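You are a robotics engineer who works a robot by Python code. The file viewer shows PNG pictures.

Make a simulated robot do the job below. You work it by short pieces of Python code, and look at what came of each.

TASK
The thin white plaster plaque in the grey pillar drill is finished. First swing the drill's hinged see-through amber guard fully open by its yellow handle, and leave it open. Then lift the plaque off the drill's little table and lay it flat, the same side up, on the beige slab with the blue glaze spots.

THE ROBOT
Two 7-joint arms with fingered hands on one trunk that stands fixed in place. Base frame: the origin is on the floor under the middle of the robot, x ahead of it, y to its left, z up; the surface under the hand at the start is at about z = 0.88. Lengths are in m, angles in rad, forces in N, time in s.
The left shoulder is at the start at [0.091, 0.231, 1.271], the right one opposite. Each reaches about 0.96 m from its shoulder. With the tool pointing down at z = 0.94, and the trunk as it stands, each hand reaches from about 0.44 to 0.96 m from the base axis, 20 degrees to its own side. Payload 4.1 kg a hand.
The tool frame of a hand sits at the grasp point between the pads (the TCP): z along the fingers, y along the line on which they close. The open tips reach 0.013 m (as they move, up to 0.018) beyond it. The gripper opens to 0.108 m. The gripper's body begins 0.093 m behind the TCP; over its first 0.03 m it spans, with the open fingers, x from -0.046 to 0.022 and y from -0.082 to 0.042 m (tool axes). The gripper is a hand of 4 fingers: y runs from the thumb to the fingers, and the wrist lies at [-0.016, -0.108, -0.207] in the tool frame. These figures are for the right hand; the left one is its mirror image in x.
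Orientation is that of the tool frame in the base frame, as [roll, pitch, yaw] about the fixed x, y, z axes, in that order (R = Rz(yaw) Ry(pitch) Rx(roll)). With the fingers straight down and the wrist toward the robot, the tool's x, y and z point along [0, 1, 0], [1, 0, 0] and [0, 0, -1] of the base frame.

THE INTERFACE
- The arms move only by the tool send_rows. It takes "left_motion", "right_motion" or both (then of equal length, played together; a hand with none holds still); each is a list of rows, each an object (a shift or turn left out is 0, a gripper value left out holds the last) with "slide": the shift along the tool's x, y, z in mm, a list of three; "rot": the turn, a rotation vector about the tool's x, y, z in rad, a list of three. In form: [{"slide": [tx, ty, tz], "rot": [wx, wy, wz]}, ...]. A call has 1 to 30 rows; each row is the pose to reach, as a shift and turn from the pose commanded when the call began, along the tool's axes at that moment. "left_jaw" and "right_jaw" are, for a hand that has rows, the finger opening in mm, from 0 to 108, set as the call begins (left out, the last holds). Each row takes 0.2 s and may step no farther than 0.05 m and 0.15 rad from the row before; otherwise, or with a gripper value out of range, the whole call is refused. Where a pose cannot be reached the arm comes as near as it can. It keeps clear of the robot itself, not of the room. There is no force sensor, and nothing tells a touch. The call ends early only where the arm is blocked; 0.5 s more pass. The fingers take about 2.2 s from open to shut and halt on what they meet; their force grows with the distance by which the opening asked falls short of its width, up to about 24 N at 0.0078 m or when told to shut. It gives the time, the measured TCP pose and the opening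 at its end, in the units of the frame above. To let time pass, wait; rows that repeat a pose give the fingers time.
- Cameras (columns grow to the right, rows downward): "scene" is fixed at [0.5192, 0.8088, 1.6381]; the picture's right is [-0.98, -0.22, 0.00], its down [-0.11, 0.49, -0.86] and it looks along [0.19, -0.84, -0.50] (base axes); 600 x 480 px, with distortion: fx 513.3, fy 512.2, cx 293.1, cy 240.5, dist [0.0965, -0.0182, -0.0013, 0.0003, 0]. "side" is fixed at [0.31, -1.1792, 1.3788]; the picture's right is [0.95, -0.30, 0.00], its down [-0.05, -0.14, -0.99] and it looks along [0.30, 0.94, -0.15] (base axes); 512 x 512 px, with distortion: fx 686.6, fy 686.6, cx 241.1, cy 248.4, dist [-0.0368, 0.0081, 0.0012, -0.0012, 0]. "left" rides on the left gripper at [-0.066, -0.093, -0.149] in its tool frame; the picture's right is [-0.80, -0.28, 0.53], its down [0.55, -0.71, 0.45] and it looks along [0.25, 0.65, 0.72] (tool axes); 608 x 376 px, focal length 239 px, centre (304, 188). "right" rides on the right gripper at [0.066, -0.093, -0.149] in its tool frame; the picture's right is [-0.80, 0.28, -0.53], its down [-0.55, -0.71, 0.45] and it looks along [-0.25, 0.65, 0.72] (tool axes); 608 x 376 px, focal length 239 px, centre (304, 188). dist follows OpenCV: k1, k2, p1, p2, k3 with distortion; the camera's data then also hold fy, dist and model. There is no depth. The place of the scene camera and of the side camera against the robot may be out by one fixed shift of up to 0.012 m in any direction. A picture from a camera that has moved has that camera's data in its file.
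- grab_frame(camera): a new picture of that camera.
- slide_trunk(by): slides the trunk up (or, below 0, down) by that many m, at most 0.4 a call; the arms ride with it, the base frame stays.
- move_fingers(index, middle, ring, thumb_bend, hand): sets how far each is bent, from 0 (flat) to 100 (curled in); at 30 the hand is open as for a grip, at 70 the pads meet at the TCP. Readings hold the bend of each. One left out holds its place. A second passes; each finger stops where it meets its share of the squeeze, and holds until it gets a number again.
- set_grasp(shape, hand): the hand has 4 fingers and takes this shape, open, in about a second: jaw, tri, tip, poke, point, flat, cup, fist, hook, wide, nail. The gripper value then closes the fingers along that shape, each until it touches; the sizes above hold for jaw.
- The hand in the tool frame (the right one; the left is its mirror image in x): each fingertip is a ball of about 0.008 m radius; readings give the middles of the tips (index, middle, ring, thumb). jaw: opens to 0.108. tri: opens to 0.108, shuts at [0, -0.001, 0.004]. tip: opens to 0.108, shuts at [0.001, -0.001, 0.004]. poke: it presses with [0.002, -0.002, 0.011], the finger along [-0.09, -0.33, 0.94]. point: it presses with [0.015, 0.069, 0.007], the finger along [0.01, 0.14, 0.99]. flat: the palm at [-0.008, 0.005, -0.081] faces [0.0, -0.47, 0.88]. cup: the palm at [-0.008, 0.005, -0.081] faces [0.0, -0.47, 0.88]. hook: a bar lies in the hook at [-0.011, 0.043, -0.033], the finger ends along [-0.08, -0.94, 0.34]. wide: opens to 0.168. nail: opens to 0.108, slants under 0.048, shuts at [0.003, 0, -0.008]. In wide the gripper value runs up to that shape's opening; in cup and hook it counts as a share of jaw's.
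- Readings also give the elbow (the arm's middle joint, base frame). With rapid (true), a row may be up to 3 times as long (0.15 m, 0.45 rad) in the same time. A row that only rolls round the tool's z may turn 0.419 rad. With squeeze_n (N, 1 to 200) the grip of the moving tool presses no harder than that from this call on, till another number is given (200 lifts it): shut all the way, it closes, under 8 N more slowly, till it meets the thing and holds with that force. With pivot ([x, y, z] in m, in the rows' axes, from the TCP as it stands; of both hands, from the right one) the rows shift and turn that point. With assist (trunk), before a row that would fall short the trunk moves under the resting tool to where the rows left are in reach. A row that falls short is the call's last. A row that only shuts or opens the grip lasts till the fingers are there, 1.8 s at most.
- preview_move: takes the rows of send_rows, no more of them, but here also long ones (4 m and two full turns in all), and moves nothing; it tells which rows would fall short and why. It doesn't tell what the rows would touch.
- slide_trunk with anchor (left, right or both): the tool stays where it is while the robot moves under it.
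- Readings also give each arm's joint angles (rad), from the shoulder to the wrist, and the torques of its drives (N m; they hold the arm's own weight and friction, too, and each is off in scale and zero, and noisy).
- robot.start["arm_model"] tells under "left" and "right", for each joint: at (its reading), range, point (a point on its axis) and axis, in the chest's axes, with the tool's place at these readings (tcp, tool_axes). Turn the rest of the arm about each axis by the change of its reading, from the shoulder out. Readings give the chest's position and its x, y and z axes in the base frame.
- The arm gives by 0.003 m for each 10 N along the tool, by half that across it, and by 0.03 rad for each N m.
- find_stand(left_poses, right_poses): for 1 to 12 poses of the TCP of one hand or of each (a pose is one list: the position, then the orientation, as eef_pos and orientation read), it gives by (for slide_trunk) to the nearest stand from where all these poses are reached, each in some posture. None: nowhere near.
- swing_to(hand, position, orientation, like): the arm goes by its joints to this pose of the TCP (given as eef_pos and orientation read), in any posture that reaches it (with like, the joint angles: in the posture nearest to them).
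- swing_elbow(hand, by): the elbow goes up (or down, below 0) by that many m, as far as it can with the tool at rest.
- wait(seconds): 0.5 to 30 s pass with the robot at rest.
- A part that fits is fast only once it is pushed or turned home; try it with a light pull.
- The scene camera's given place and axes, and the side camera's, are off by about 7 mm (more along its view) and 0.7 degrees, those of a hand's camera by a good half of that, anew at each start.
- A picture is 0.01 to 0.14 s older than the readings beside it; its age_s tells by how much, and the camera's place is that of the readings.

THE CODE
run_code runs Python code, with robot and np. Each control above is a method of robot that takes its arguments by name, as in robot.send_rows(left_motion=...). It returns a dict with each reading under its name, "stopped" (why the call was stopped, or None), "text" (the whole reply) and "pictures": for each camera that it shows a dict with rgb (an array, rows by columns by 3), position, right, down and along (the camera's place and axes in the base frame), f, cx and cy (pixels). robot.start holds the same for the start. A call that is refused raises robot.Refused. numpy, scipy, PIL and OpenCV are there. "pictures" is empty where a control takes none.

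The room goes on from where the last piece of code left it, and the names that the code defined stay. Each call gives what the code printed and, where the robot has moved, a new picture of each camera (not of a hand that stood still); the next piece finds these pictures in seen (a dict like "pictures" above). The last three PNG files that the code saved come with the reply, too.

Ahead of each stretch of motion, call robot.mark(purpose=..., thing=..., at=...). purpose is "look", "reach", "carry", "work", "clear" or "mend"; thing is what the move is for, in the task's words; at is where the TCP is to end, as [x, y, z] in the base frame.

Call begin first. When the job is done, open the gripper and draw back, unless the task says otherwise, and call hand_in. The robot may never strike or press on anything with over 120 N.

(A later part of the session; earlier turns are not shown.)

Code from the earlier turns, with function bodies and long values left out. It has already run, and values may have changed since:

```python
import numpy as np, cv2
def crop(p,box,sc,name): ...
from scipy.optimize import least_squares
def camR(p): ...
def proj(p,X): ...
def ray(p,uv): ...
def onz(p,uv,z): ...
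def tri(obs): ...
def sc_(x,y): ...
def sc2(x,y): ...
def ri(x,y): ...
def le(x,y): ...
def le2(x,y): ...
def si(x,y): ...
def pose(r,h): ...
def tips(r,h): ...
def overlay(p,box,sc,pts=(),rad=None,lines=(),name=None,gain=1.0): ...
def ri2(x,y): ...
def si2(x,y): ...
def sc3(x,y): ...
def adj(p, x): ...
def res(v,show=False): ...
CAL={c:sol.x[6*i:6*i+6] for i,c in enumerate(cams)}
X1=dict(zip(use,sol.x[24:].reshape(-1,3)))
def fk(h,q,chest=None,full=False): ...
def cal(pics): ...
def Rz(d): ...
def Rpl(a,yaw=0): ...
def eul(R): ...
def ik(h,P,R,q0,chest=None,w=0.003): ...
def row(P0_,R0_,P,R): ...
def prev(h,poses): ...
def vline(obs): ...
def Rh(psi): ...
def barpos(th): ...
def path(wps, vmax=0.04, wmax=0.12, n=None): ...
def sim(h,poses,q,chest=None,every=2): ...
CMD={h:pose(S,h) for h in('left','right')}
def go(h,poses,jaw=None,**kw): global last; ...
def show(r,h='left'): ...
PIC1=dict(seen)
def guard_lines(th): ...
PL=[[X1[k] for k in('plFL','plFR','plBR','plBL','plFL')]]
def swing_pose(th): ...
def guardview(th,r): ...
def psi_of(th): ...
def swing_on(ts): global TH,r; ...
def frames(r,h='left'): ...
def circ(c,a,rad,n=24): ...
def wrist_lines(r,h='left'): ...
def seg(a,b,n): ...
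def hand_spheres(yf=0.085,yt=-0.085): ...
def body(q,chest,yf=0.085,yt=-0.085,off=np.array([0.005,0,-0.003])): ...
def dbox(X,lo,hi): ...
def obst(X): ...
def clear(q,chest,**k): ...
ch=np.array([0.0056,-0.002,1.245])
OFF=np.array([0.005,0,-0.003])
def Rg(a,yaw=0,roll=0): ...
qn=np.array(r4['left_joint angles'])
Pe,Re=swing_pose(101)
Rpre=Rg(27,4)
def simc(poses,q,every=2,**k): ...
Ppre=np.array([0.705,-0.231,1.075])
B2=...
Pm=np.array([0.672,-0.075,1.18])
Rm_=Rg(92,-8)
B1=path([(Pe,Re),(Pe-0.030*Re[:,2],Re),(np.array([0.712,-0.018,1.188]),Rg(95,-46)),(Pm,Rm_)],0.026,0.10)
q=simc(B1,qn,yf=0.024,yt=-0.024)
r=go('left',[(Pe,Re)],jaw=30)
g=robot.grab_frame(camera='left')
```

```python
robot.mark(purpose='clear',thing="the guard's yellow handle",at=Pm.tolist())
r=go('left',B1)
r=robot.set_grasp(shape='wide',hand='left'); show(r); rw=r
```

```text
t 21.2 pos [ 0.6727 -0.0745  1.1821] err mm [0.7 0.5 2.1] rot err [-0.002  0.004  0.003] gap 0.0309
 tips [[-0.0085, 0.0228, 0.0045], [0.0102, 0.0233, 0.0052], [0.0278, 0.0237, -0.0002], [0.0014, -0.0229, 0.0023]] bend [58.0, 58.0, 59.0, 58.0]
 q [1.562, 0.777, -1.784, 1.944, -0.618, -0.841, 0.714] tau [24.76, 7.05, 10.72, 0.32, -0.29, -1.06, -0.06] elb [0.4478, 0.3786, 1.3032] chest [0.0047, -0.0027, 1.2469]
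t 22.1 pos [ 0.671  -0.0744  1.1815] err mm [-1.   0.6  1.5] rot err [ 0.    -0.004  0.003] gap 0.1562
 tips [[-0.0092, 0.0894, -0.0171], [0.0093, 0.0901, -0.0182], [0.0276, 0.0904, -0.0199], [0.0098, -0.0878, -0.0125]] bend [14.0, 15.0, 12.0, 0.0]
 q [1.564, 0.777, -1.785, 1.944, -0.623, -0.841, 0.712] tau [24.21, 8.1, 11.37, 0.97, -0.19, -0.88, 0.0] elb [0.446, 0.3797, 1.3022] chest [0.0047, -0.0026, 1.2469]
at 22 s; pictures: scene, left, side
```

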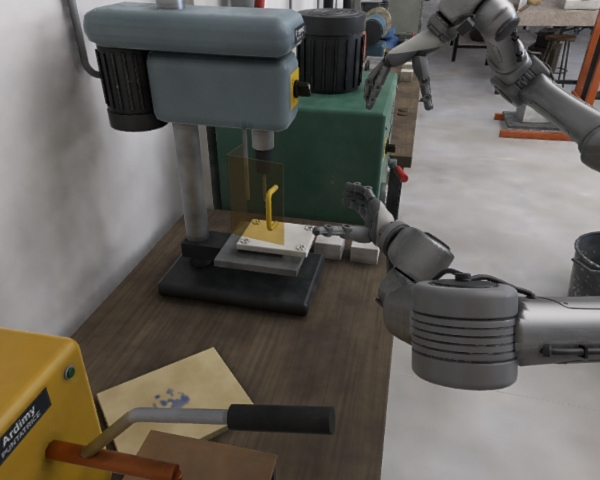

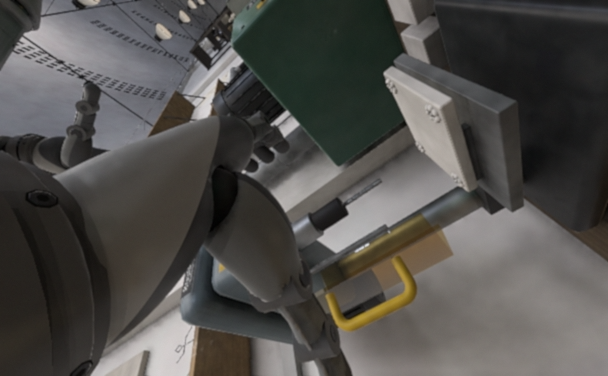

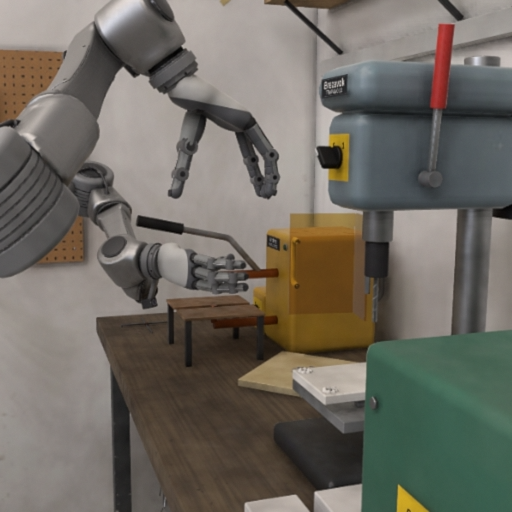

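```python
PIC5=dict(seen); C5=cal(seen)
overlay(C5['scene'],(190,120,350,280),7,(),None,guard_lines(100)+PL,name='a.png',gain=1.8)
overlay(C5['left'],(290,30,560,350),4,(),None,guard_lines(100)+PL,name='b.png',gain=1.5)
Ppre=np.array([0.72,-0.231,1.062]);Rpre=Rg(28,4)
B2=path([CMD['left'],(np.array([0.664,-0.14,1.155]),Rg(74,12)),(np.array([0.675,-0.205,1.105]),Rg(46,13)),(Ppre,Rpre)],0.035,0.115)
q=simc(B2,np.array(r['left_joint angles']),yf=0.08,yt=-0.08)
print(prev('left',B2)['text'])
```

```text
0 [ 0.671 -0.08   1.179] e 0.0 [ 1.59  0.75 -1.8   1.96 -0.54 -0.9   0.68] {'guard': 90, 'head': 131, 'bit': 154, 'table': 178, 'bench': 210, 'welder': 72, 'rhand': 126}
2 [ 0.667 -0.103  1.172] e 0.0 [ 1.65  0.62 -1.8   1.99 -0.24 -1.13  0.6 ] {'guard': 96, 'head': 127, 'bit': 138, 'table': 169, 'bench': 218, 'welder': 99, 'rhand': 118}
4 [ 0.664 -0.134  1.158] e 0.0 [ 1.69  0.48 -1.74  1.95  0.06 -1.25  0.59] {'guard': 98, 'head': 128, 'bit': 126, 'table': 154, 'bench': 260, 'welder': 139, 'rhand': 109}
6 [ 0.666 -0.167  1.138] e 0.0 [ 1.7   0.42 -1.66  1.86  0.28 -1.16  0.59] {'guard': 94, 'head': 141, 'bit': 119, 'table': 137, 'bench': 243, 'welder': 157, 'rhand': 93}
8 [ 0.671 -0.195  1.116] e 0.0 [ 1.69  0.37 -1.6   1.75  0.49 -1.04  0.57] {'guard': 95, 'head': 148, 'bit': 113, 'table': 116, 'bench': 222, 'welder': 172, 'rhand': 66}
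10 [ 0.685 -0.216  1.09 ] e 0.0 [ 1.69  0.33 -1.57  1.6   0.76 -0.87  0.44] {'guard': 90, 'head': 143, 'bit': 116, 'table': 89, 'bench': 197, 'welder': 187, 'rhand': 52}
12 [ 0.713 -0.229  1.067] e 0.0 [ 1.68  0.28 -1.54  1.4   1.12 -0.68  0.11] {'guard': 77, 'head': 111, 'bit': 101, 'table': 62, 'bench': 176, 'welder': 199, 'rhand': 66}
13 [ 0.72  -0.231  1.062] e 0.0 [ 1.68  0.27 -1.53  1.33  1.23 -0.66 -0.01] {'guard': 76, 'head': 99, 'bit': 95, 'table': 56, 'bench': 171, 'welder': 204, 'rhand': 75}
every row is in reach
left fingertips at the last pose, as now bent (base frame): [[0.708, -0.322, 1.076], [0.724, -0.321, 1.085], [0.74, -0.321, 1.096], [0.714, -0.141, 1.082]]
at 22 s; pictures: scene, left, side, a.png, b.png
```

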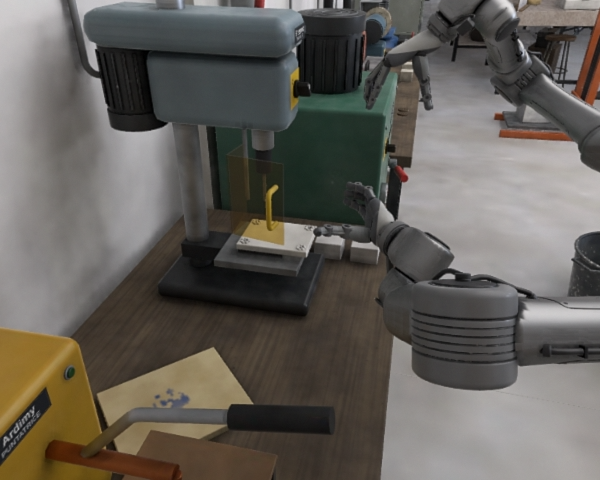

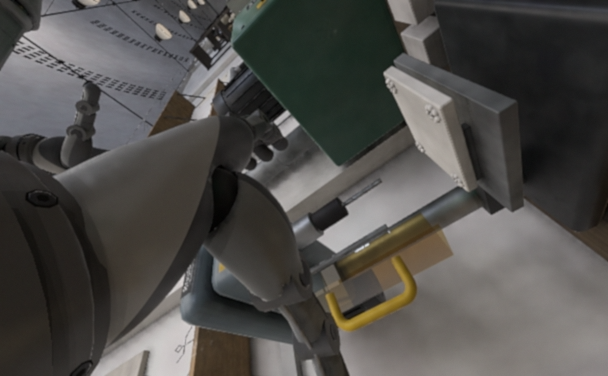

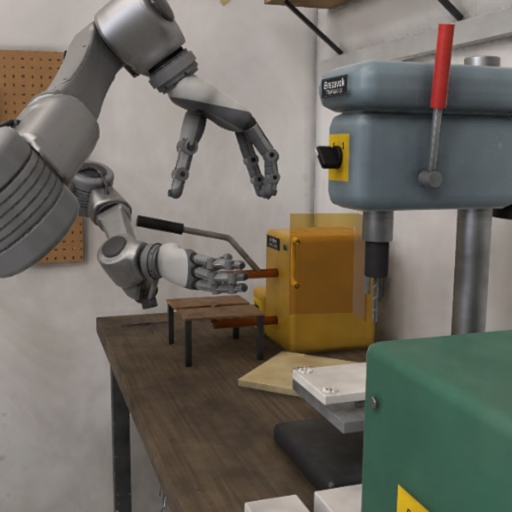

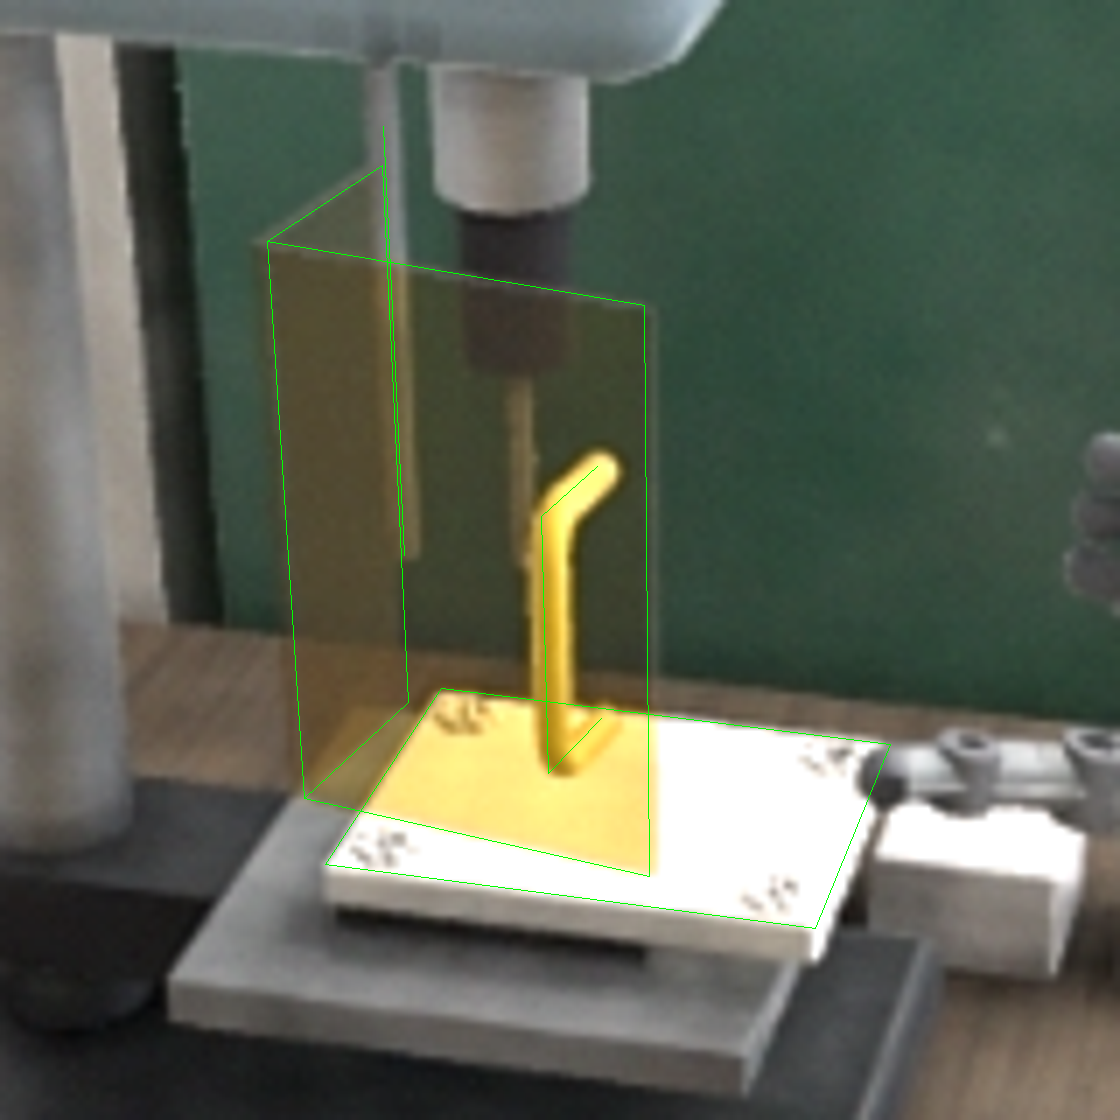

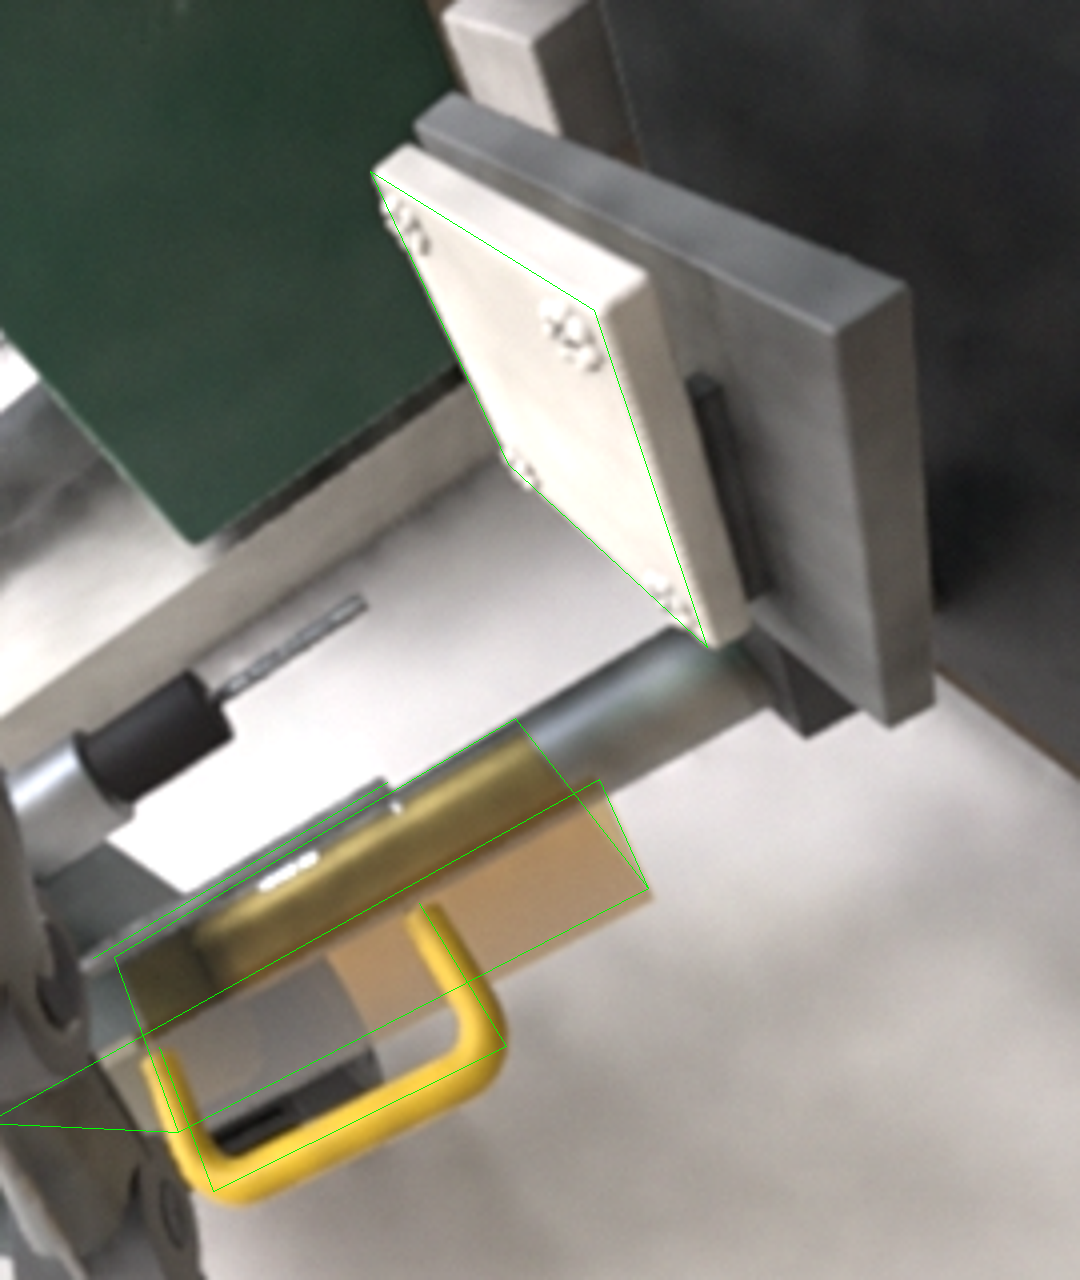

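```python
robot.mark(purpose='reach',thing='the white plaster plaque',at=Ppre.tolist())
r=go('left',B2,jaw=134); r6=r
print(clear(np.array(r['left_joint angles']),r['chest position'],yf=0.08,yt=-0.08))
```

```text
t 26.1 pos [ 0.719  -0.2316  1.0633] err mm [-1.  -0.6  1.3] rot err [-0.003  0.001  0.004] gap 0.1342
 tips [[-0.008, 0.0742, -0.0041], [0.0087, 0.075, -0.0041], [0.0271, 0.0754, -0.0082], [0.0093, -0.0743, -0.005]] bend [24.0, 24.0, 22.0, 0.0]
 q [1.723, 0.276, -1.602, 1.349, 1.244, -0.597, 0.045] tau [26.61, 9.92, 10.79, -1.93, -0.97, 0.7, -0.05] elb [0.4697, 0.1749, 1.3144] chest [0.0062, -0.0027, 1.2464]
{'guard': (76, 'hand'), 'head': (100, 'w6'), 'bit': (95, 'hand'), 'table': (58, 'hand'), 'bench': (174, 'hand'), 'welder': (210, 'elb'), 'rhand': (73, 'w6')}
at 26 s; pictures: scene, left, side
```

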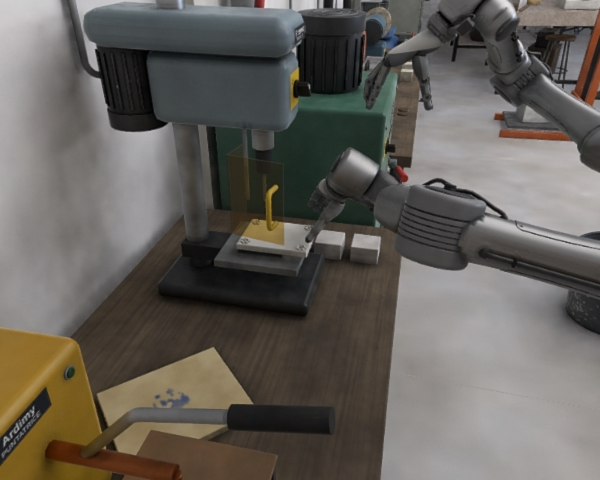

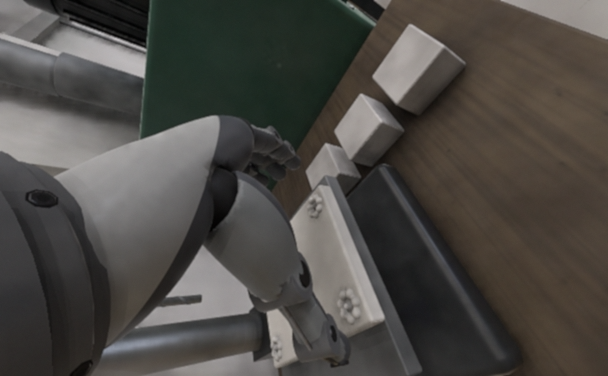

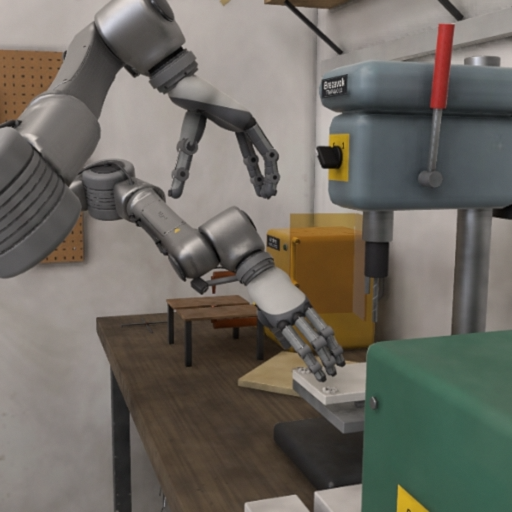

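```python
PIC6=dict(seen); C6=cal(seen); T1=tips(r,'left')
PLb=[[p-[0,0,0.014] for p in PL[0]]]
overlay(C6['left'],(250,140,430,376),6,T1,0.008,PL+PLb,name='a.png',gain=1.4)
overlay(C6['side'],(270,300,390,430),9,T1,0.008,PL+PLb,name='b.png',gain=1.2)
g=robot.grab_frame(camera='right'); PR6=g['pictures']['right']; 
overlay(adj(PR6,CAL['right']),(130,60,310,270),6,T1,0.008,PL,name='c.png',gain=1.1)
```

```text
at 26 s; pictures: a.png, b.png, c.png
```

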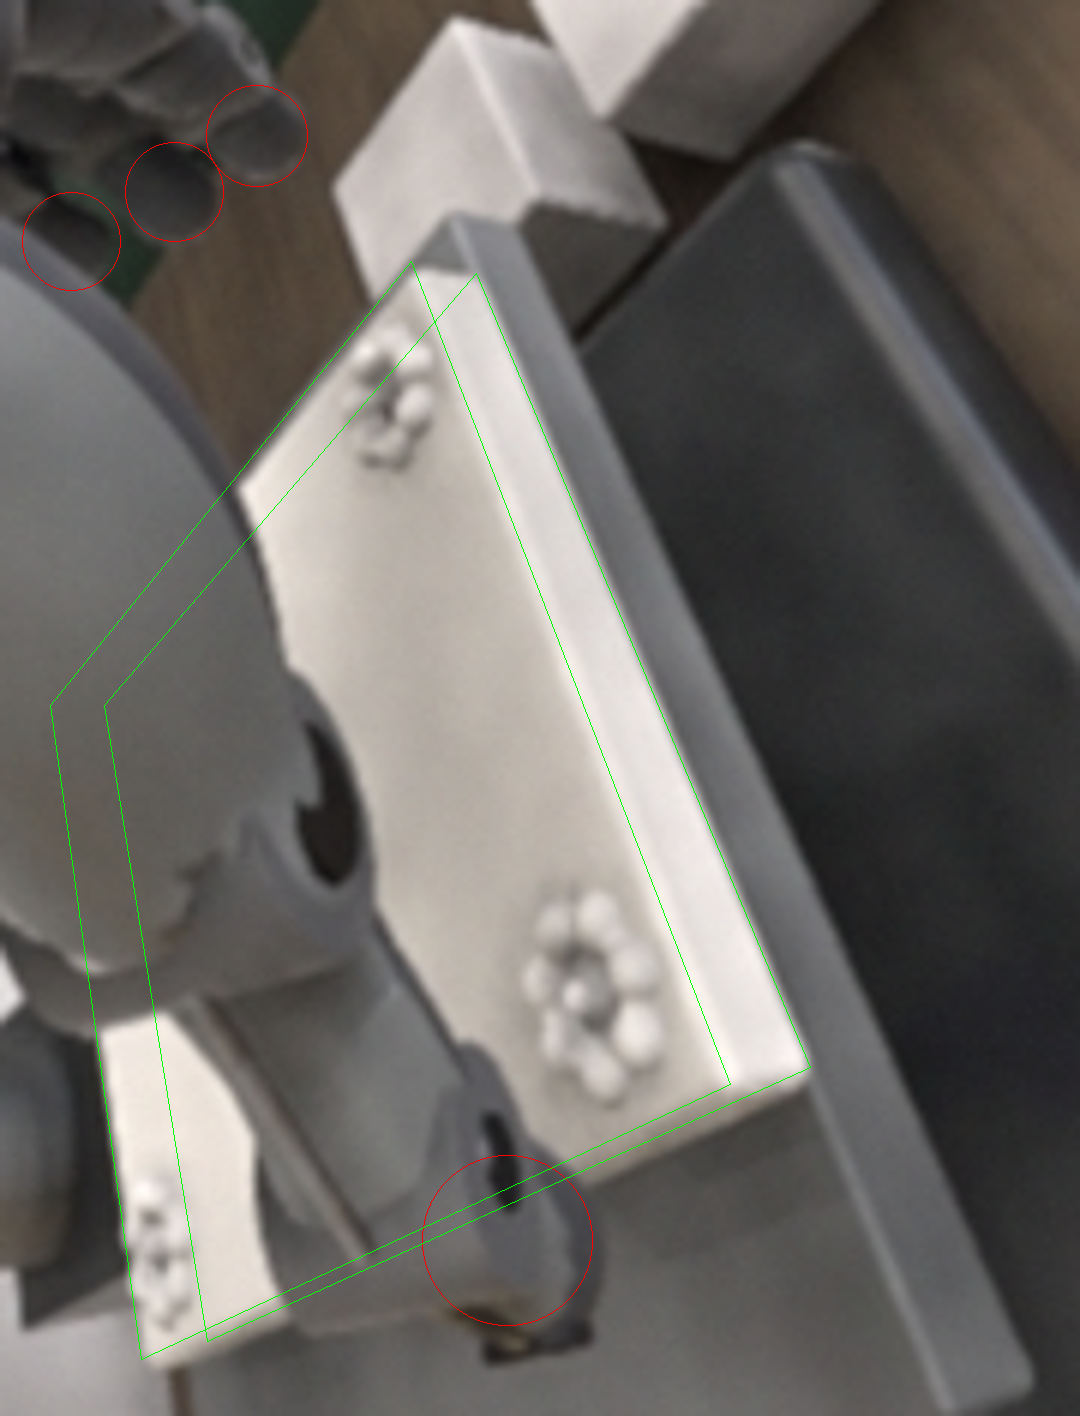

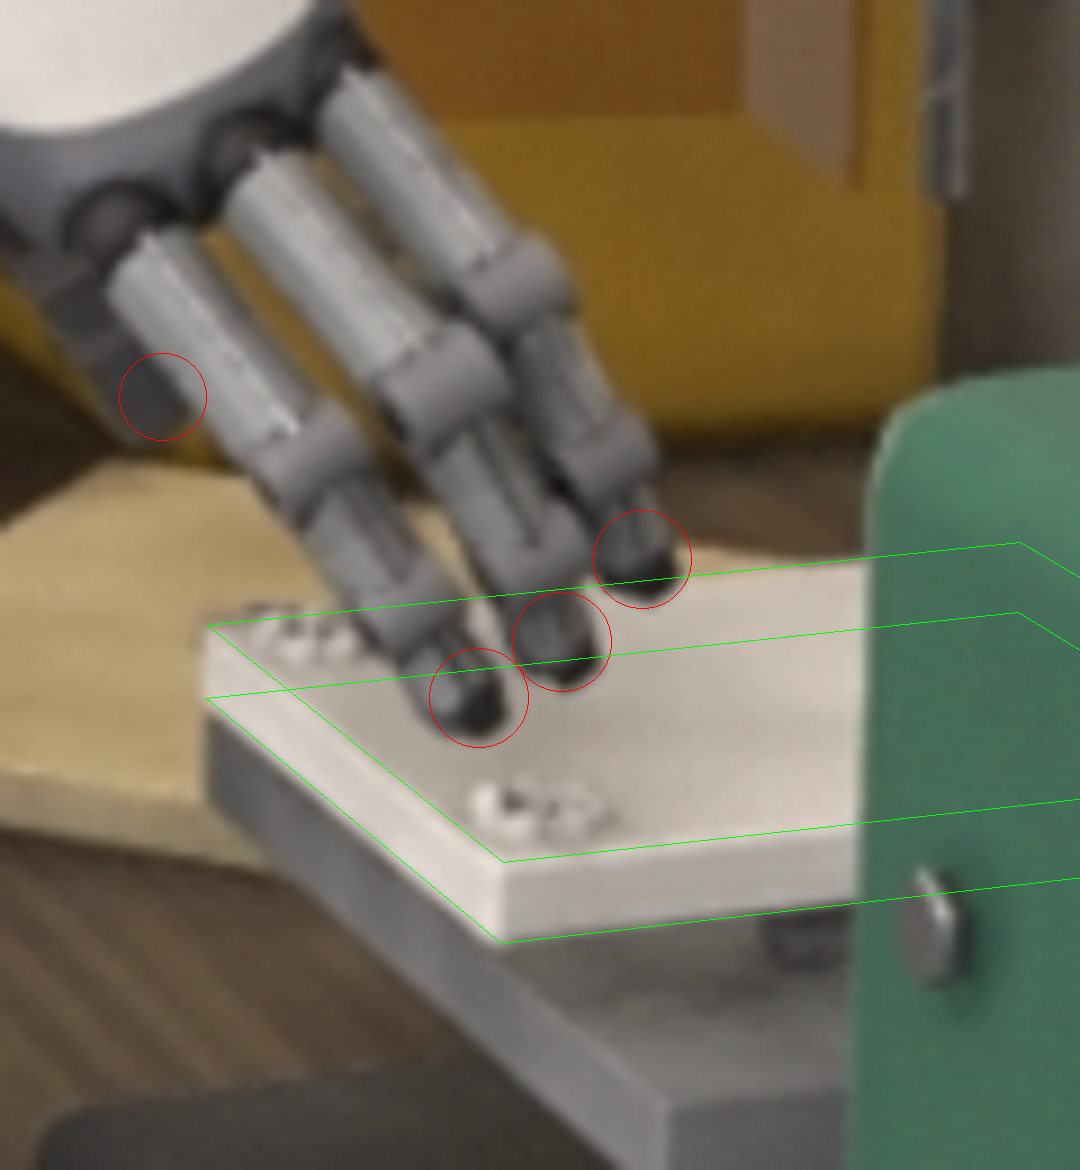

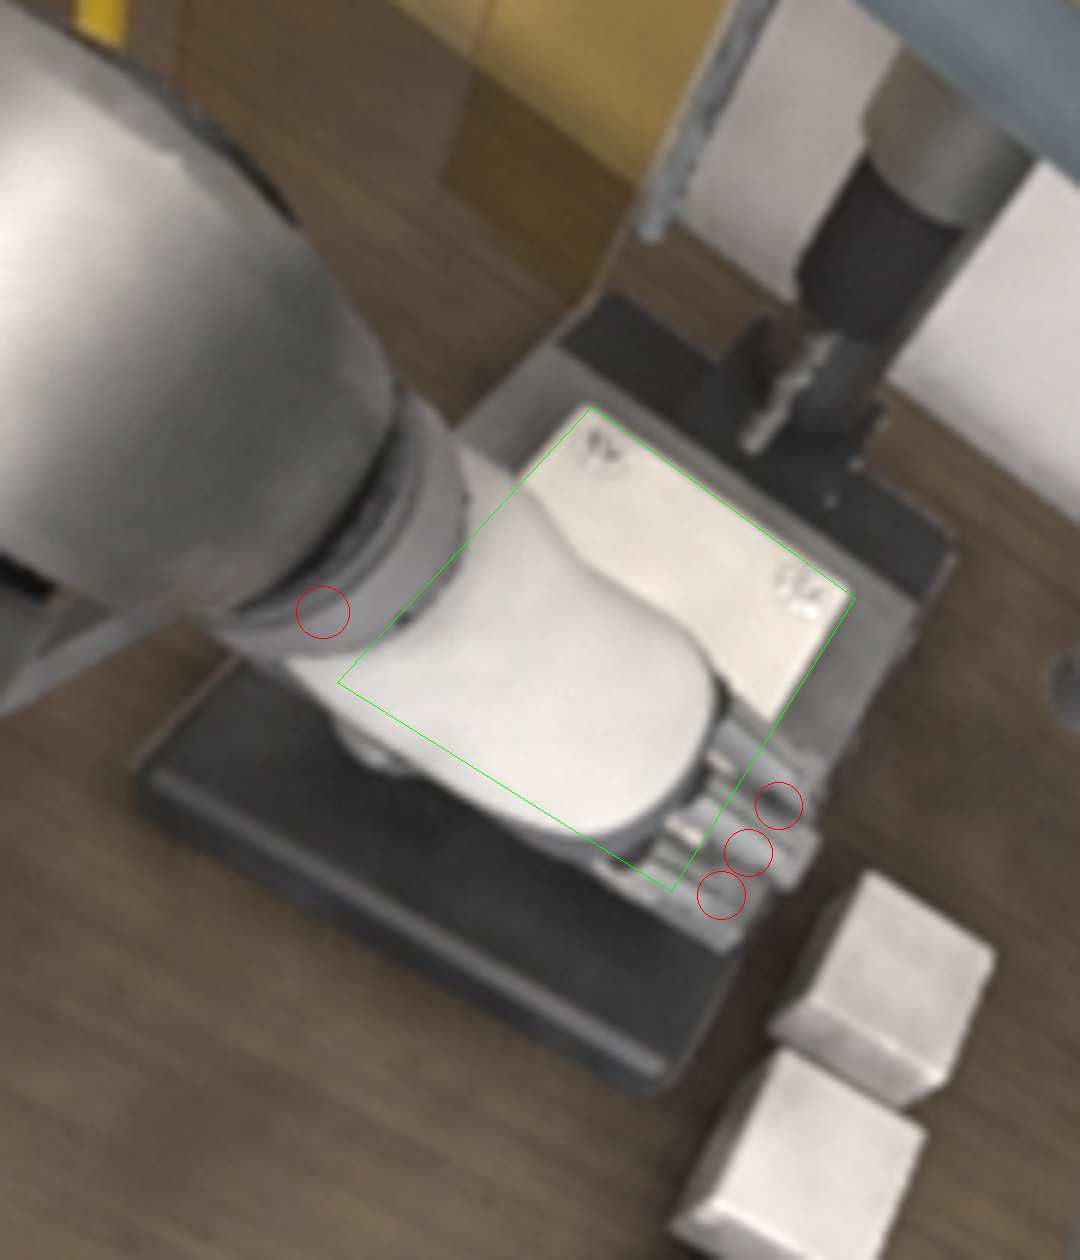

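```python
ob=[(PIC6['left'],(250,140),6,{'FRt':(413,268),'FRb':(476,274),'FLt':(731,1092),'FLb':(811,1072),'BLt':(146,1364)}),
    (PIC5['left'],(290,30),4,{'FRt':(372,172),'FRb':(410,145),'FLt':(607,306),'FLb':(648,274),'BLt':(712,648),'BLb':(747,630)}),
    (PIC1['left'],(260,50),4,{'FRt':(897,256),'FRb':(975,208),'BRt':(745,463),'BLt':(1035,822)})]
def corner(b,k):
    cx,cy,L,W,zt,t,yw=b
    return np.array([cx,cy,0])+Rz(yw)@np.array([(-L/2 if k[0]=='F' else L/2),(W/2 if k[1]=='L' else -W/2),zt-(0 if k[2]=='t' else t)])
def rs(v):
    r_=[]
    for p,o,s,d in ob:
        c=adj(p,CAL['left']+v[7:])
        for k,uv in d.items(): r_+=list(proj(c,corner(v[:7],k))[0]-(np.array(o)+np.array(uv)/s))
    for k in('FL','FR','BL','BR'): r_+=list((corner(v[:7],k+'t')-X1['pl'+k])/0.002)
    return np.r_[r_,v[7:10]/0.001,v[10:]/0.003]
s_=least_squares(rs,np.r_[0.809,-0.231,0.168,0.13,1.03,0.014,0,np.zeros(6)]); print(np.round(s_.x,4),np.abs(s_.fun).max()); BOX=s_.x[:7]
TIP=np.array([[-0.008,0.0718,-0.0028],[0.0088,0.0724,-0.0028],[0.027,0.070,-0.005],[0.009,-0.072,-0.004]])
qn=np.array(r6['left_joint angles'])
for a,yaw,roll,x in((26,4,-1,0.793),(28,4,-1,0.796),(28,5,-1,0.80),(30,4,-1,0.80),(30,5,-1,0.803),(32,5,-1,0.805)):
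    R=Rg(a,yaw,roll); t=TIP@R.T; P=np.array([x,BOX[1]-(t[3,1]+t[:2,1].mean())/2,BOX[4]-0.007-t[:2,2].mean()])
    q,e=ik('left',P-OFF,R,qn,ch); c=clear(q,ch,yf=0.085,yt=-0.085)
    print(a,yaw,roll,np.round(P,4),'x',np.round((P+t)[:,0],3),'h',np.round((P+t)[:,2]*1000-(BOX[4]-BOX[5])*1000,1),round(e,4),np.round(q,2),{k:c[k] for k in('guard','head','bit','rhand')},prev('left',[(P,R)])['text'][:24])
```

```text
[ 8.0990e-01 -2.3150e-01  1.6750e-01  1.2890e-01  1.0294e+00  1.3400e-02
 -2.3400e-01 -1.0000e-04  1.0000e-04  9.0000e-04  6.0000e-04 -1.0000e-04
 -1.0000e-04] 2.033378121484617
26 4 -1 [ 0.793  -0.2317  1.0185] x [0.79  0.805 0.82  0.794] h [ 2.7 10.1 20.   8.7] 0.0002 [ 1.6   0.06 -1.4   0.81  1.55 -0.66 -0.56] {'guard': (19, 'w6'), 'head': (61, 'w6'), 'bit': (35, 'hand'), 'rhand': (95, 'fore')} every row is in reach
le
28 4 -1 [ 0.796  -0.2317  1.0185] x [0.793 0.807 0.822 0.797] h [ 2.5 10.4 20.8  9. ] 0.0002 [ 1.61  0.07 -1.45  0.85  1.52 -0.62 -0.51] {'guard': (20, 'w6'), 'head': (61, 'w6'), 'bit': (35, 'hand'), 'rhand': (102, 'fore')} every row is in reach
le
28 5 -1 [ 0.8    -0.2318  1.0185] x [0.798 0.813 0.827 0.8  ] h [ 2.5 10.4 20.8  9. ] 0.0002 [ 1.61  0.06 -1.44  0.81  1.52 -0.62 -0.51] {'guard': (19, 'w6'), 'head': (60, 'w6'), 'bit': (31, 'hand'), 'rhand': (101, 'fore')} every row is in reach
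le
30 4 -1 [ 0.8    -0.2317  1.0185] x [0.797 0.811 0.826 0.801] h [ 2.2 10.6 21.6  9.2] 0.0002 [ 1.61  0.08 -1.49  0.86  1.49 -0.58 -0.47] {'guard': (20, 'w6'), 'head': (62, 'w6'), 'bit': (35, 'hand'), 'rhand': (108, 'fore')} every row is in reach
le
30 5 -1 [ 0.803  -0.2318  1.0185] x [0.801 0.815 0.83  0.802] h [ 2.2 10.6 21.6  9.2] 0.0002 [ 1.61  0.07 -1.49  0.84  1.48 -0.58 -0.46] {'guard': (19, 'w6'), 'head': (61, 'w6'), 'bit': (32, 'hand'), 'rhand': (108, 'fore')} every row is in reach
le
32 5 -1 [ 0.805  -0.2317  1.0186] x [0.803 0.817 0.831 0.804] h [ 1.9 10.9 22.3  9.5] 0.0001 [ 1.62  0.08 -1.54  0.88  1.44 -0.54 -0.39] {'guard': (20, 'w6'), 'head': (63, 'w6'), 'bit': (33, 'hand'), 'rhand': (117, 'fore')} every row is in reach
le
at 26 s; pictures: scene, side
```

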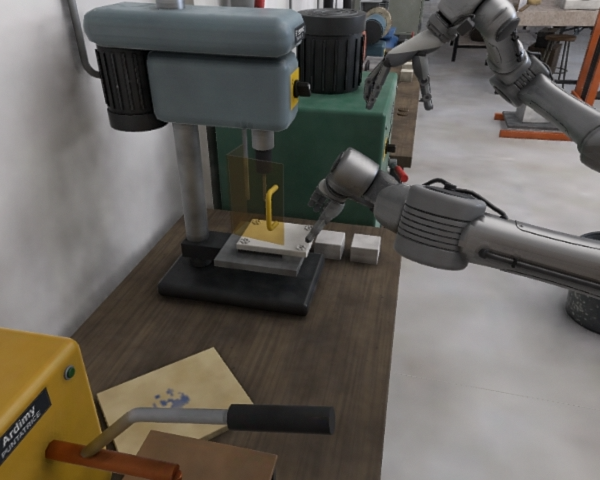

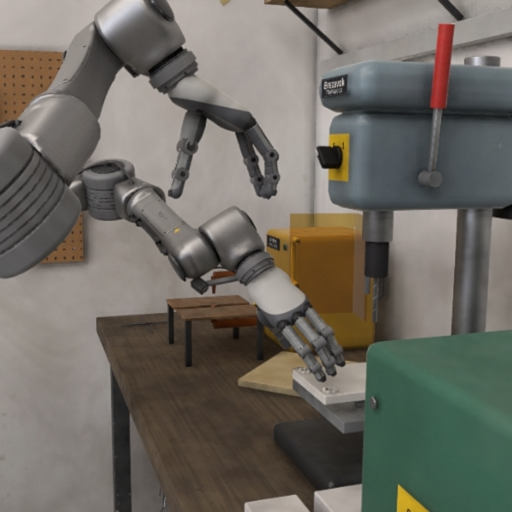

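```python
RG=Rg(28,3.5,-1); PG=np.array([0.797,-0.2317,1.0187])
Pc=PG-np.array([-0.001,0.0,0.0008])
D1=path([CMD['left'],(np.array([0.765,-0.2315,1.048]),RG),(Pc,RG)],0.016,0.1)
q=simc(D1,qn,yf=0.085,yt=-0.085)
robot.mark(purpose='reach',thing='the white plaster plaque',at=PG.tolist())
r=go('left',D1,jaw=152); r7=r
print(pose(r,'left')[0]-PG, clear(np.array(r['left_joint angles']),r['chest position']))
```

```text
0 [ 0.726 -0.231  1.061] e 0.0 [ 1.72  0.26 -1.6   1.31  1.29 -0.59 -0.01] {'guard': 70, 'head': 94, 'bit': 90, 'table': 53, 'bench': 171, 'welder': 213, 'rhand': 78}
2 [ 0.751 -0.231  1.054] e 0.0 [ 1.7   0.22 -1.58  1.19  1.39 -0.58 -0.16] {'guard': 48, 'head': 71, 'bit': 69, 'table': 45, 'bench': 165, 'welder': 222, 'rhand': 90}
4 [ 0.776 -0.232  1.041] e 0.0 [ 1.67  0.16 -1.54  1.02  1.5  -0.58 -0.35] {'guard': 30, 'head': 53, 'bit': 52, 'table': 32, 'bench': 152, 'welder': 239, 'rhand': 94}
6 [ 0.794 -0.232  1.022] e 0.0 [ 1.63  0.08 -1.49  0.86  1.58 -0.6  -0.52] {'guard': 20, 'head': 58, 'bit': 36, 'table': 13, 'bench': 133, 'welder': 260, 'rhand': 98}
7 [ 0.798 -0.232  1.018] e 0.0 [ 1.62  0.07 -1.48  0.82  1.59 -0.6  -0.56] {'guard': 18, 'head': 63, 'bit': 34, 'table': 9, 'bench': 129, 'welder': 266, 'rhand': 100}
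t 28.8 pos [ 0.7978 -0.2309  1.0201] err mm [-0.2  0.8  2.2] rot err [-0.001  0.004  0.003] gap 0.1522
 tips [[-0.0088, 0.0824, -0.0121], [0.0094, 0.0831, -0.0117], [0.0275, 0.0839, -0.015], [0.0106, -0.0835, -0.0118]] bend [18.0, 19.0, 16.0, 0.0]
 q [1.623, 0.072, -1.48, 0.827, 1.585, -0.6, -0.55] tau [28.78, 9.78, 7.96, -0.58, -0.93, 0.84, -0.1] elb [0.4572, 0.1138, 1.2573] chest [0.0064, -0.0028, 1.2464]
[0.0008 0.0008 0.0014] {'guard': (17, 'w6'), 'head': (61, 'w6'), 'bit': (32, 'hand'), 'table': (11, 'hand'), 'bench': (131, 'hand'), 'welder': (264, 'elb'), 'rhand': (100, 'fore')}
at 29 s; pictures: scene, left, side
```

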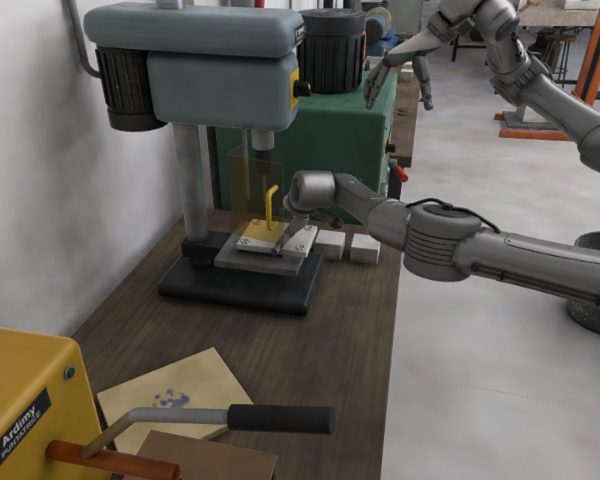

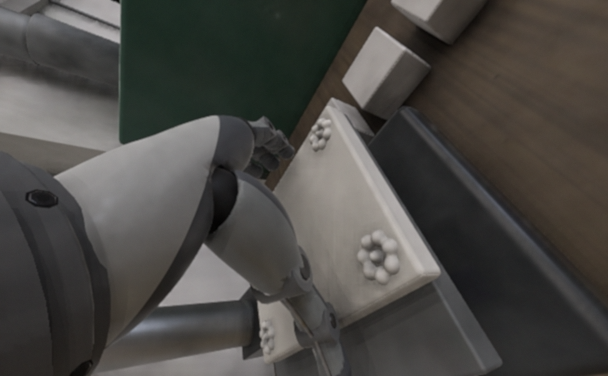

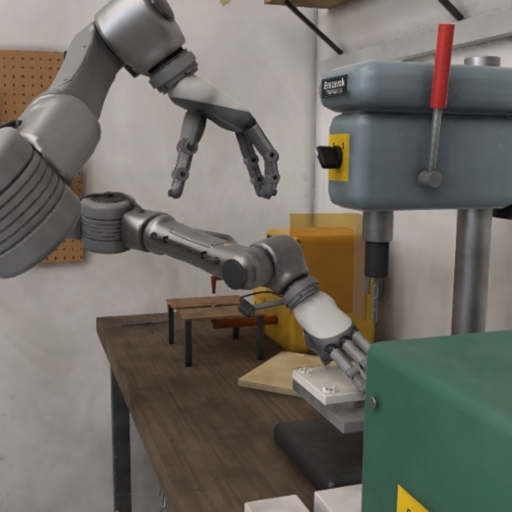

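```python
PIC7=dict(seen); C7=cal(seen); T1=tips(r,'left')
def box_lines(b=None,M=None):
    b=BOX if b is None else b
    f=(lambda p:p) if M is None else M
    return [[f(corner(b,k+s)) for k in('FL','FR','BR','BL','FL')] for s in 'tb']
overlay(C7['left'],(240,80,460,376),5,T1,0.0075,box_lines(),name='a.png',gain=1.4)
overlay(C7['scene'],(220,160,350,280),10,T1,0.0075,box_lines(),name='b.png',gain=1.5)
overlay(C7['side'],(280,330,390,430),10,T1,0.0075,box_lines(),name='c.png',gain=1.2)
ob.append((PIC7['left'],(0,0),1,{}))
```

```text
at 29 s; pictures: a.png, b.png, c.png
```

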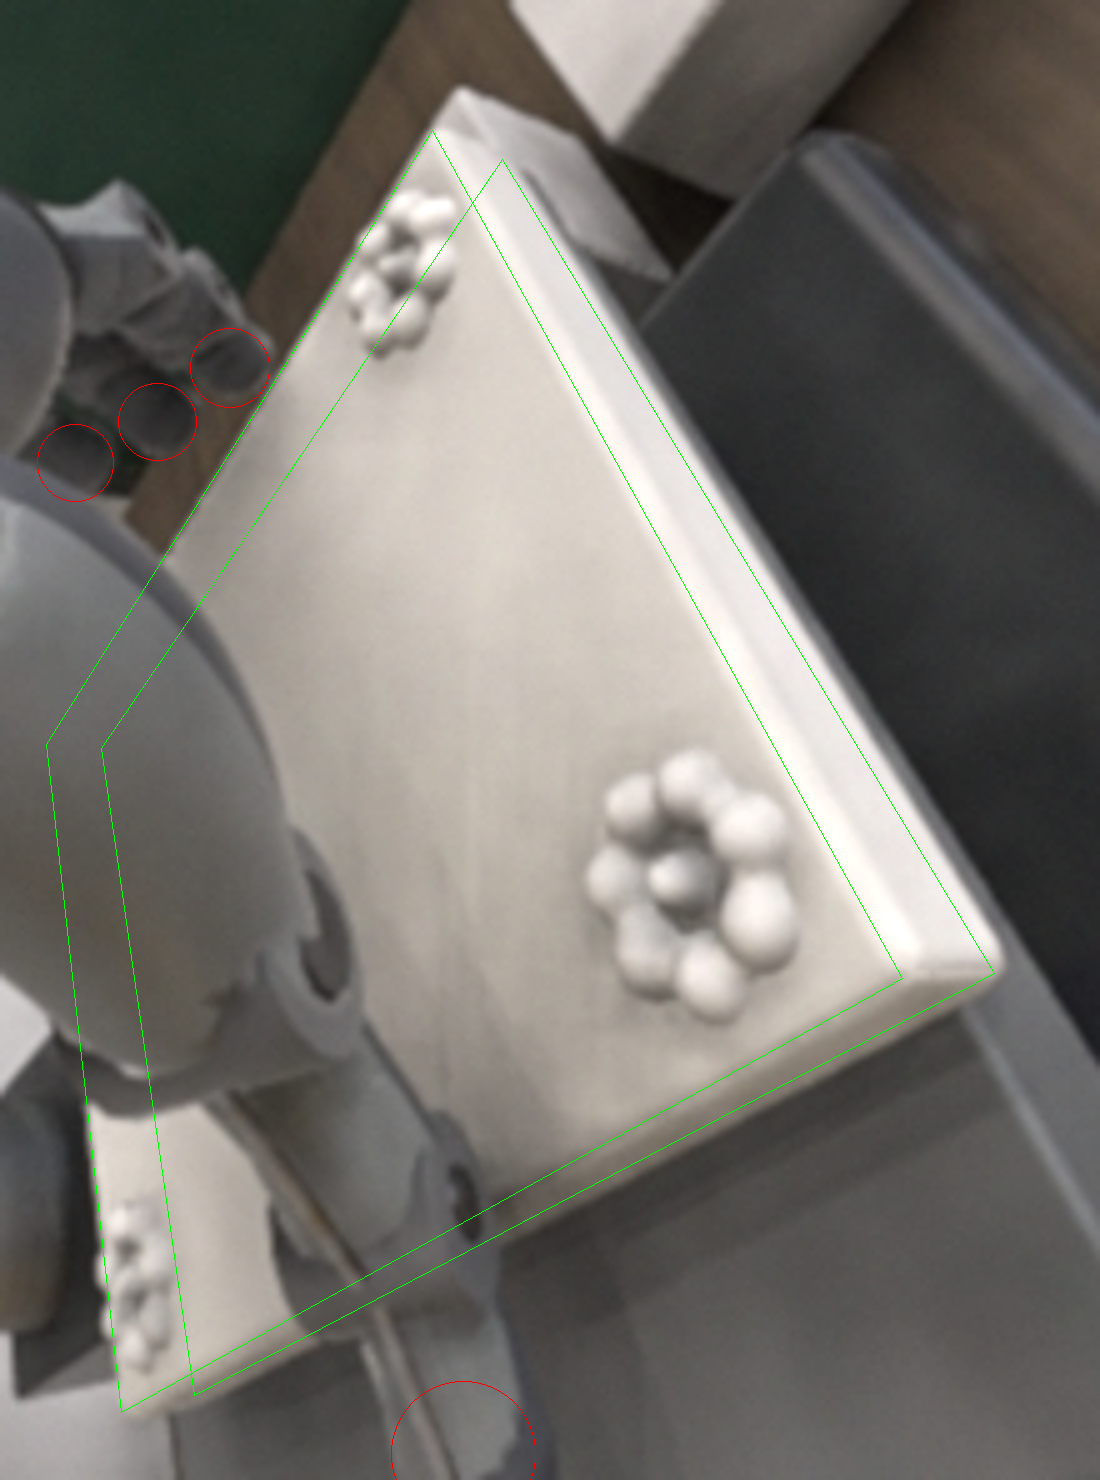

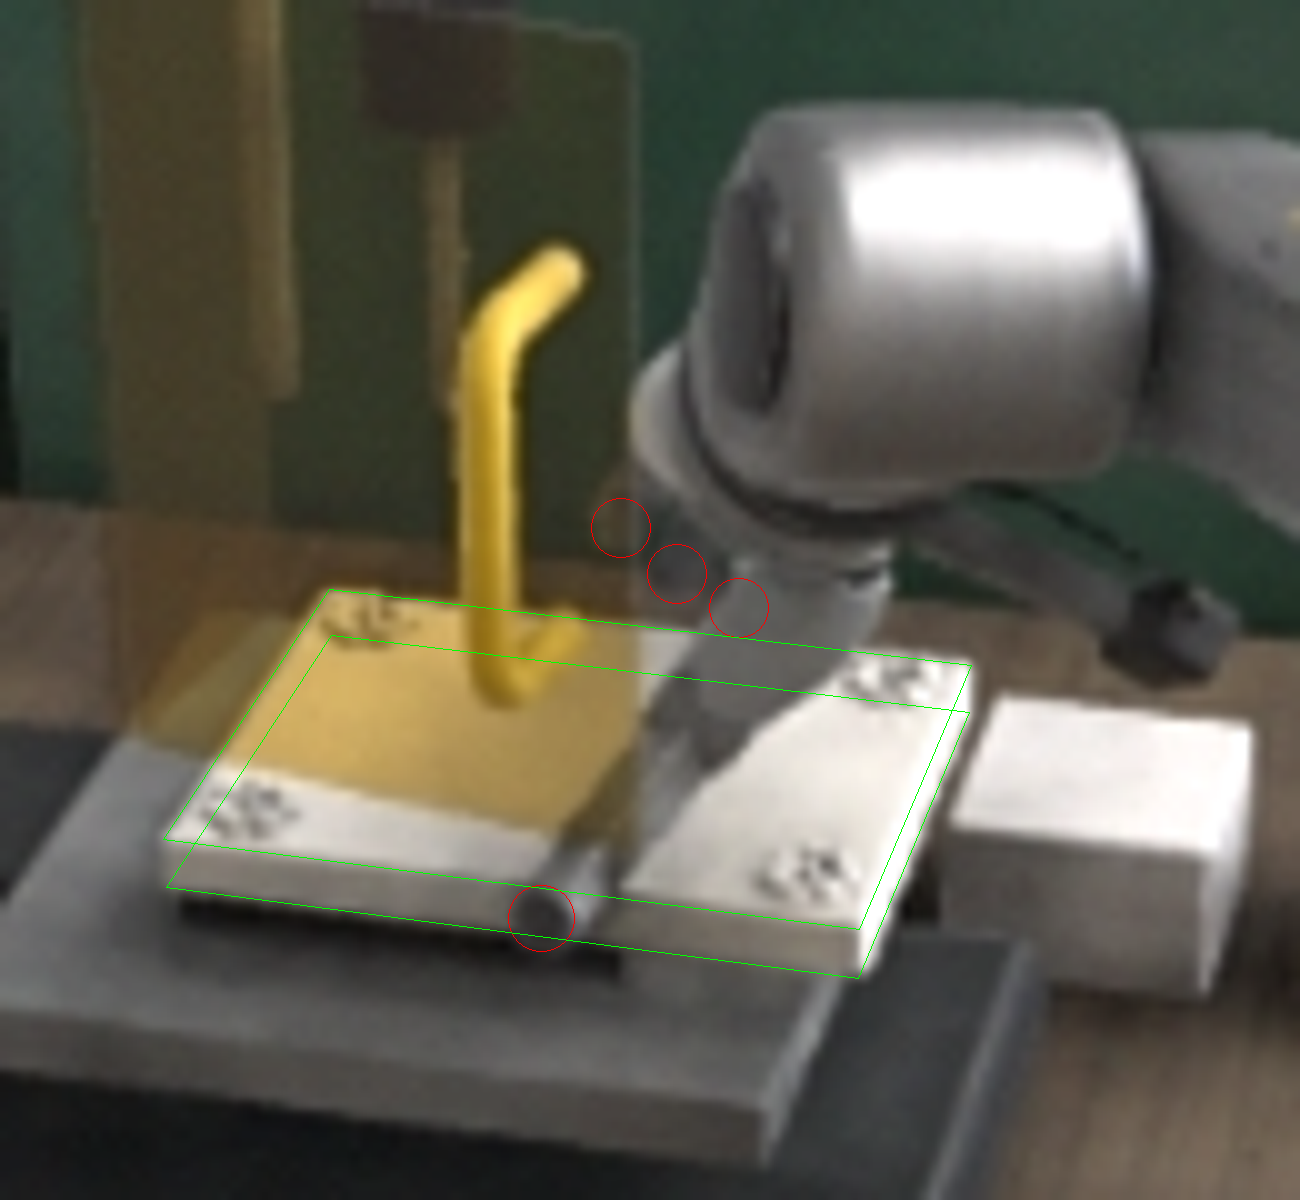

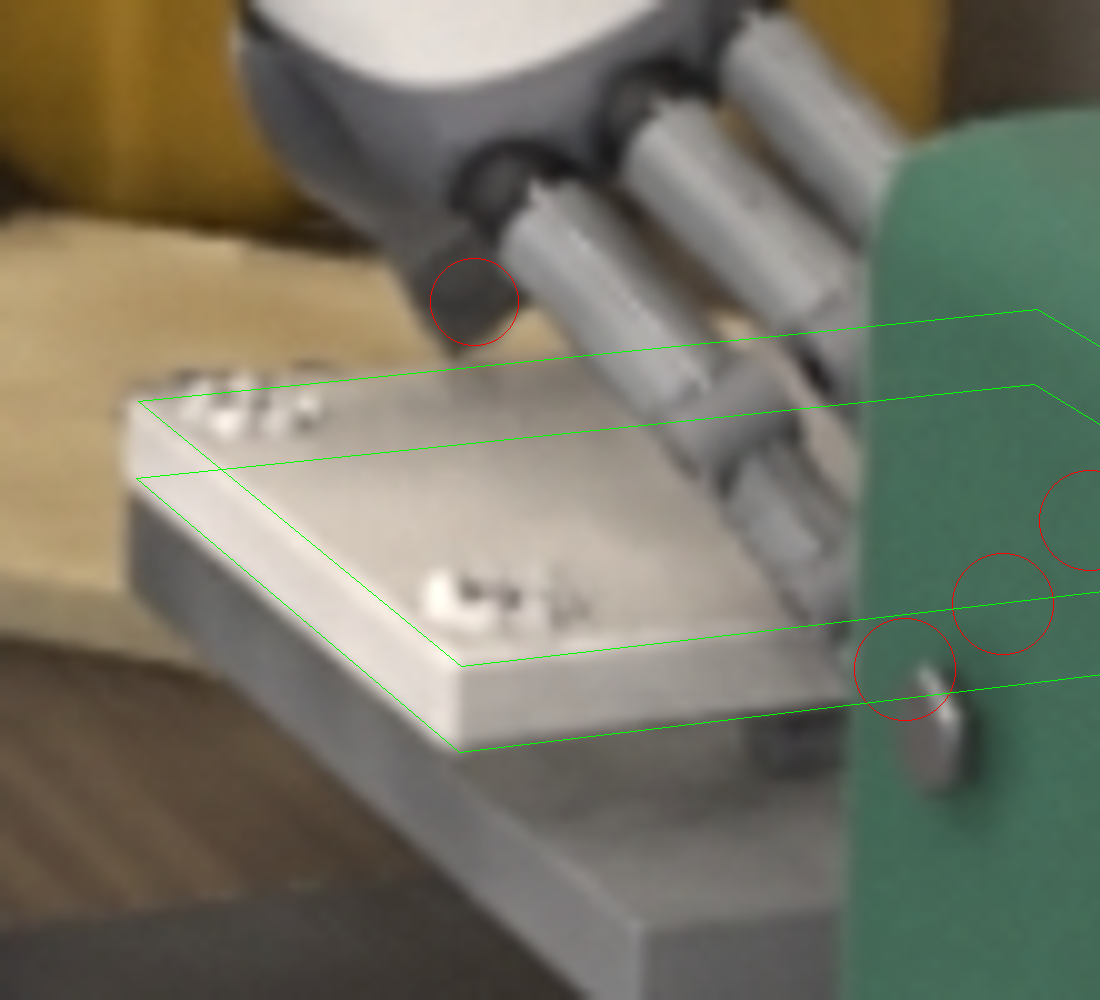

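```python
Pc2=CMD['left'][0]+np.array([0,-0.0003,-0.0013])
r=go('left',[(Pc2,RG)]*6,jaw=121,squeeze_n=14); r8=r
print(np.round(tips(r,'left'),4))
```

```text
t 30.5 pos [ 0.7978 -0.2333  1.0193] err mm [-0.2 -1.3  2.7] rot err [-0.003  0.003  0.003] gap 0.1336
 tips [[-0.009, 0.0703, -0.0015], [0.0092, 0.0688, -0.0004], [0.0278, 0.0669, -0.0019], [0.0091, -0.0763, -0.0053]] bend [27.0, 26.0, 27.0, 6.0]
 q [1.62, 0.07, -1.477, 0.822, 1.588, -0.6, -0.555] tau [26.49, 10.51, 7.22, -1.68, -0.83, -0.24, -0.12] elb [0.4565, 0.1123, 1.2549] chest [0.0059, -0.0033, 1.2477]
[[ 0.7937 -0.3041  1.0178]
 [ 0.8102 -0.3013  1.0253]
 [ 0.8257 -0.2982  1.0353]
 [ 0.7984 -0.1566  1.0267]]
at 30 s; pictures: scene, left, side
```

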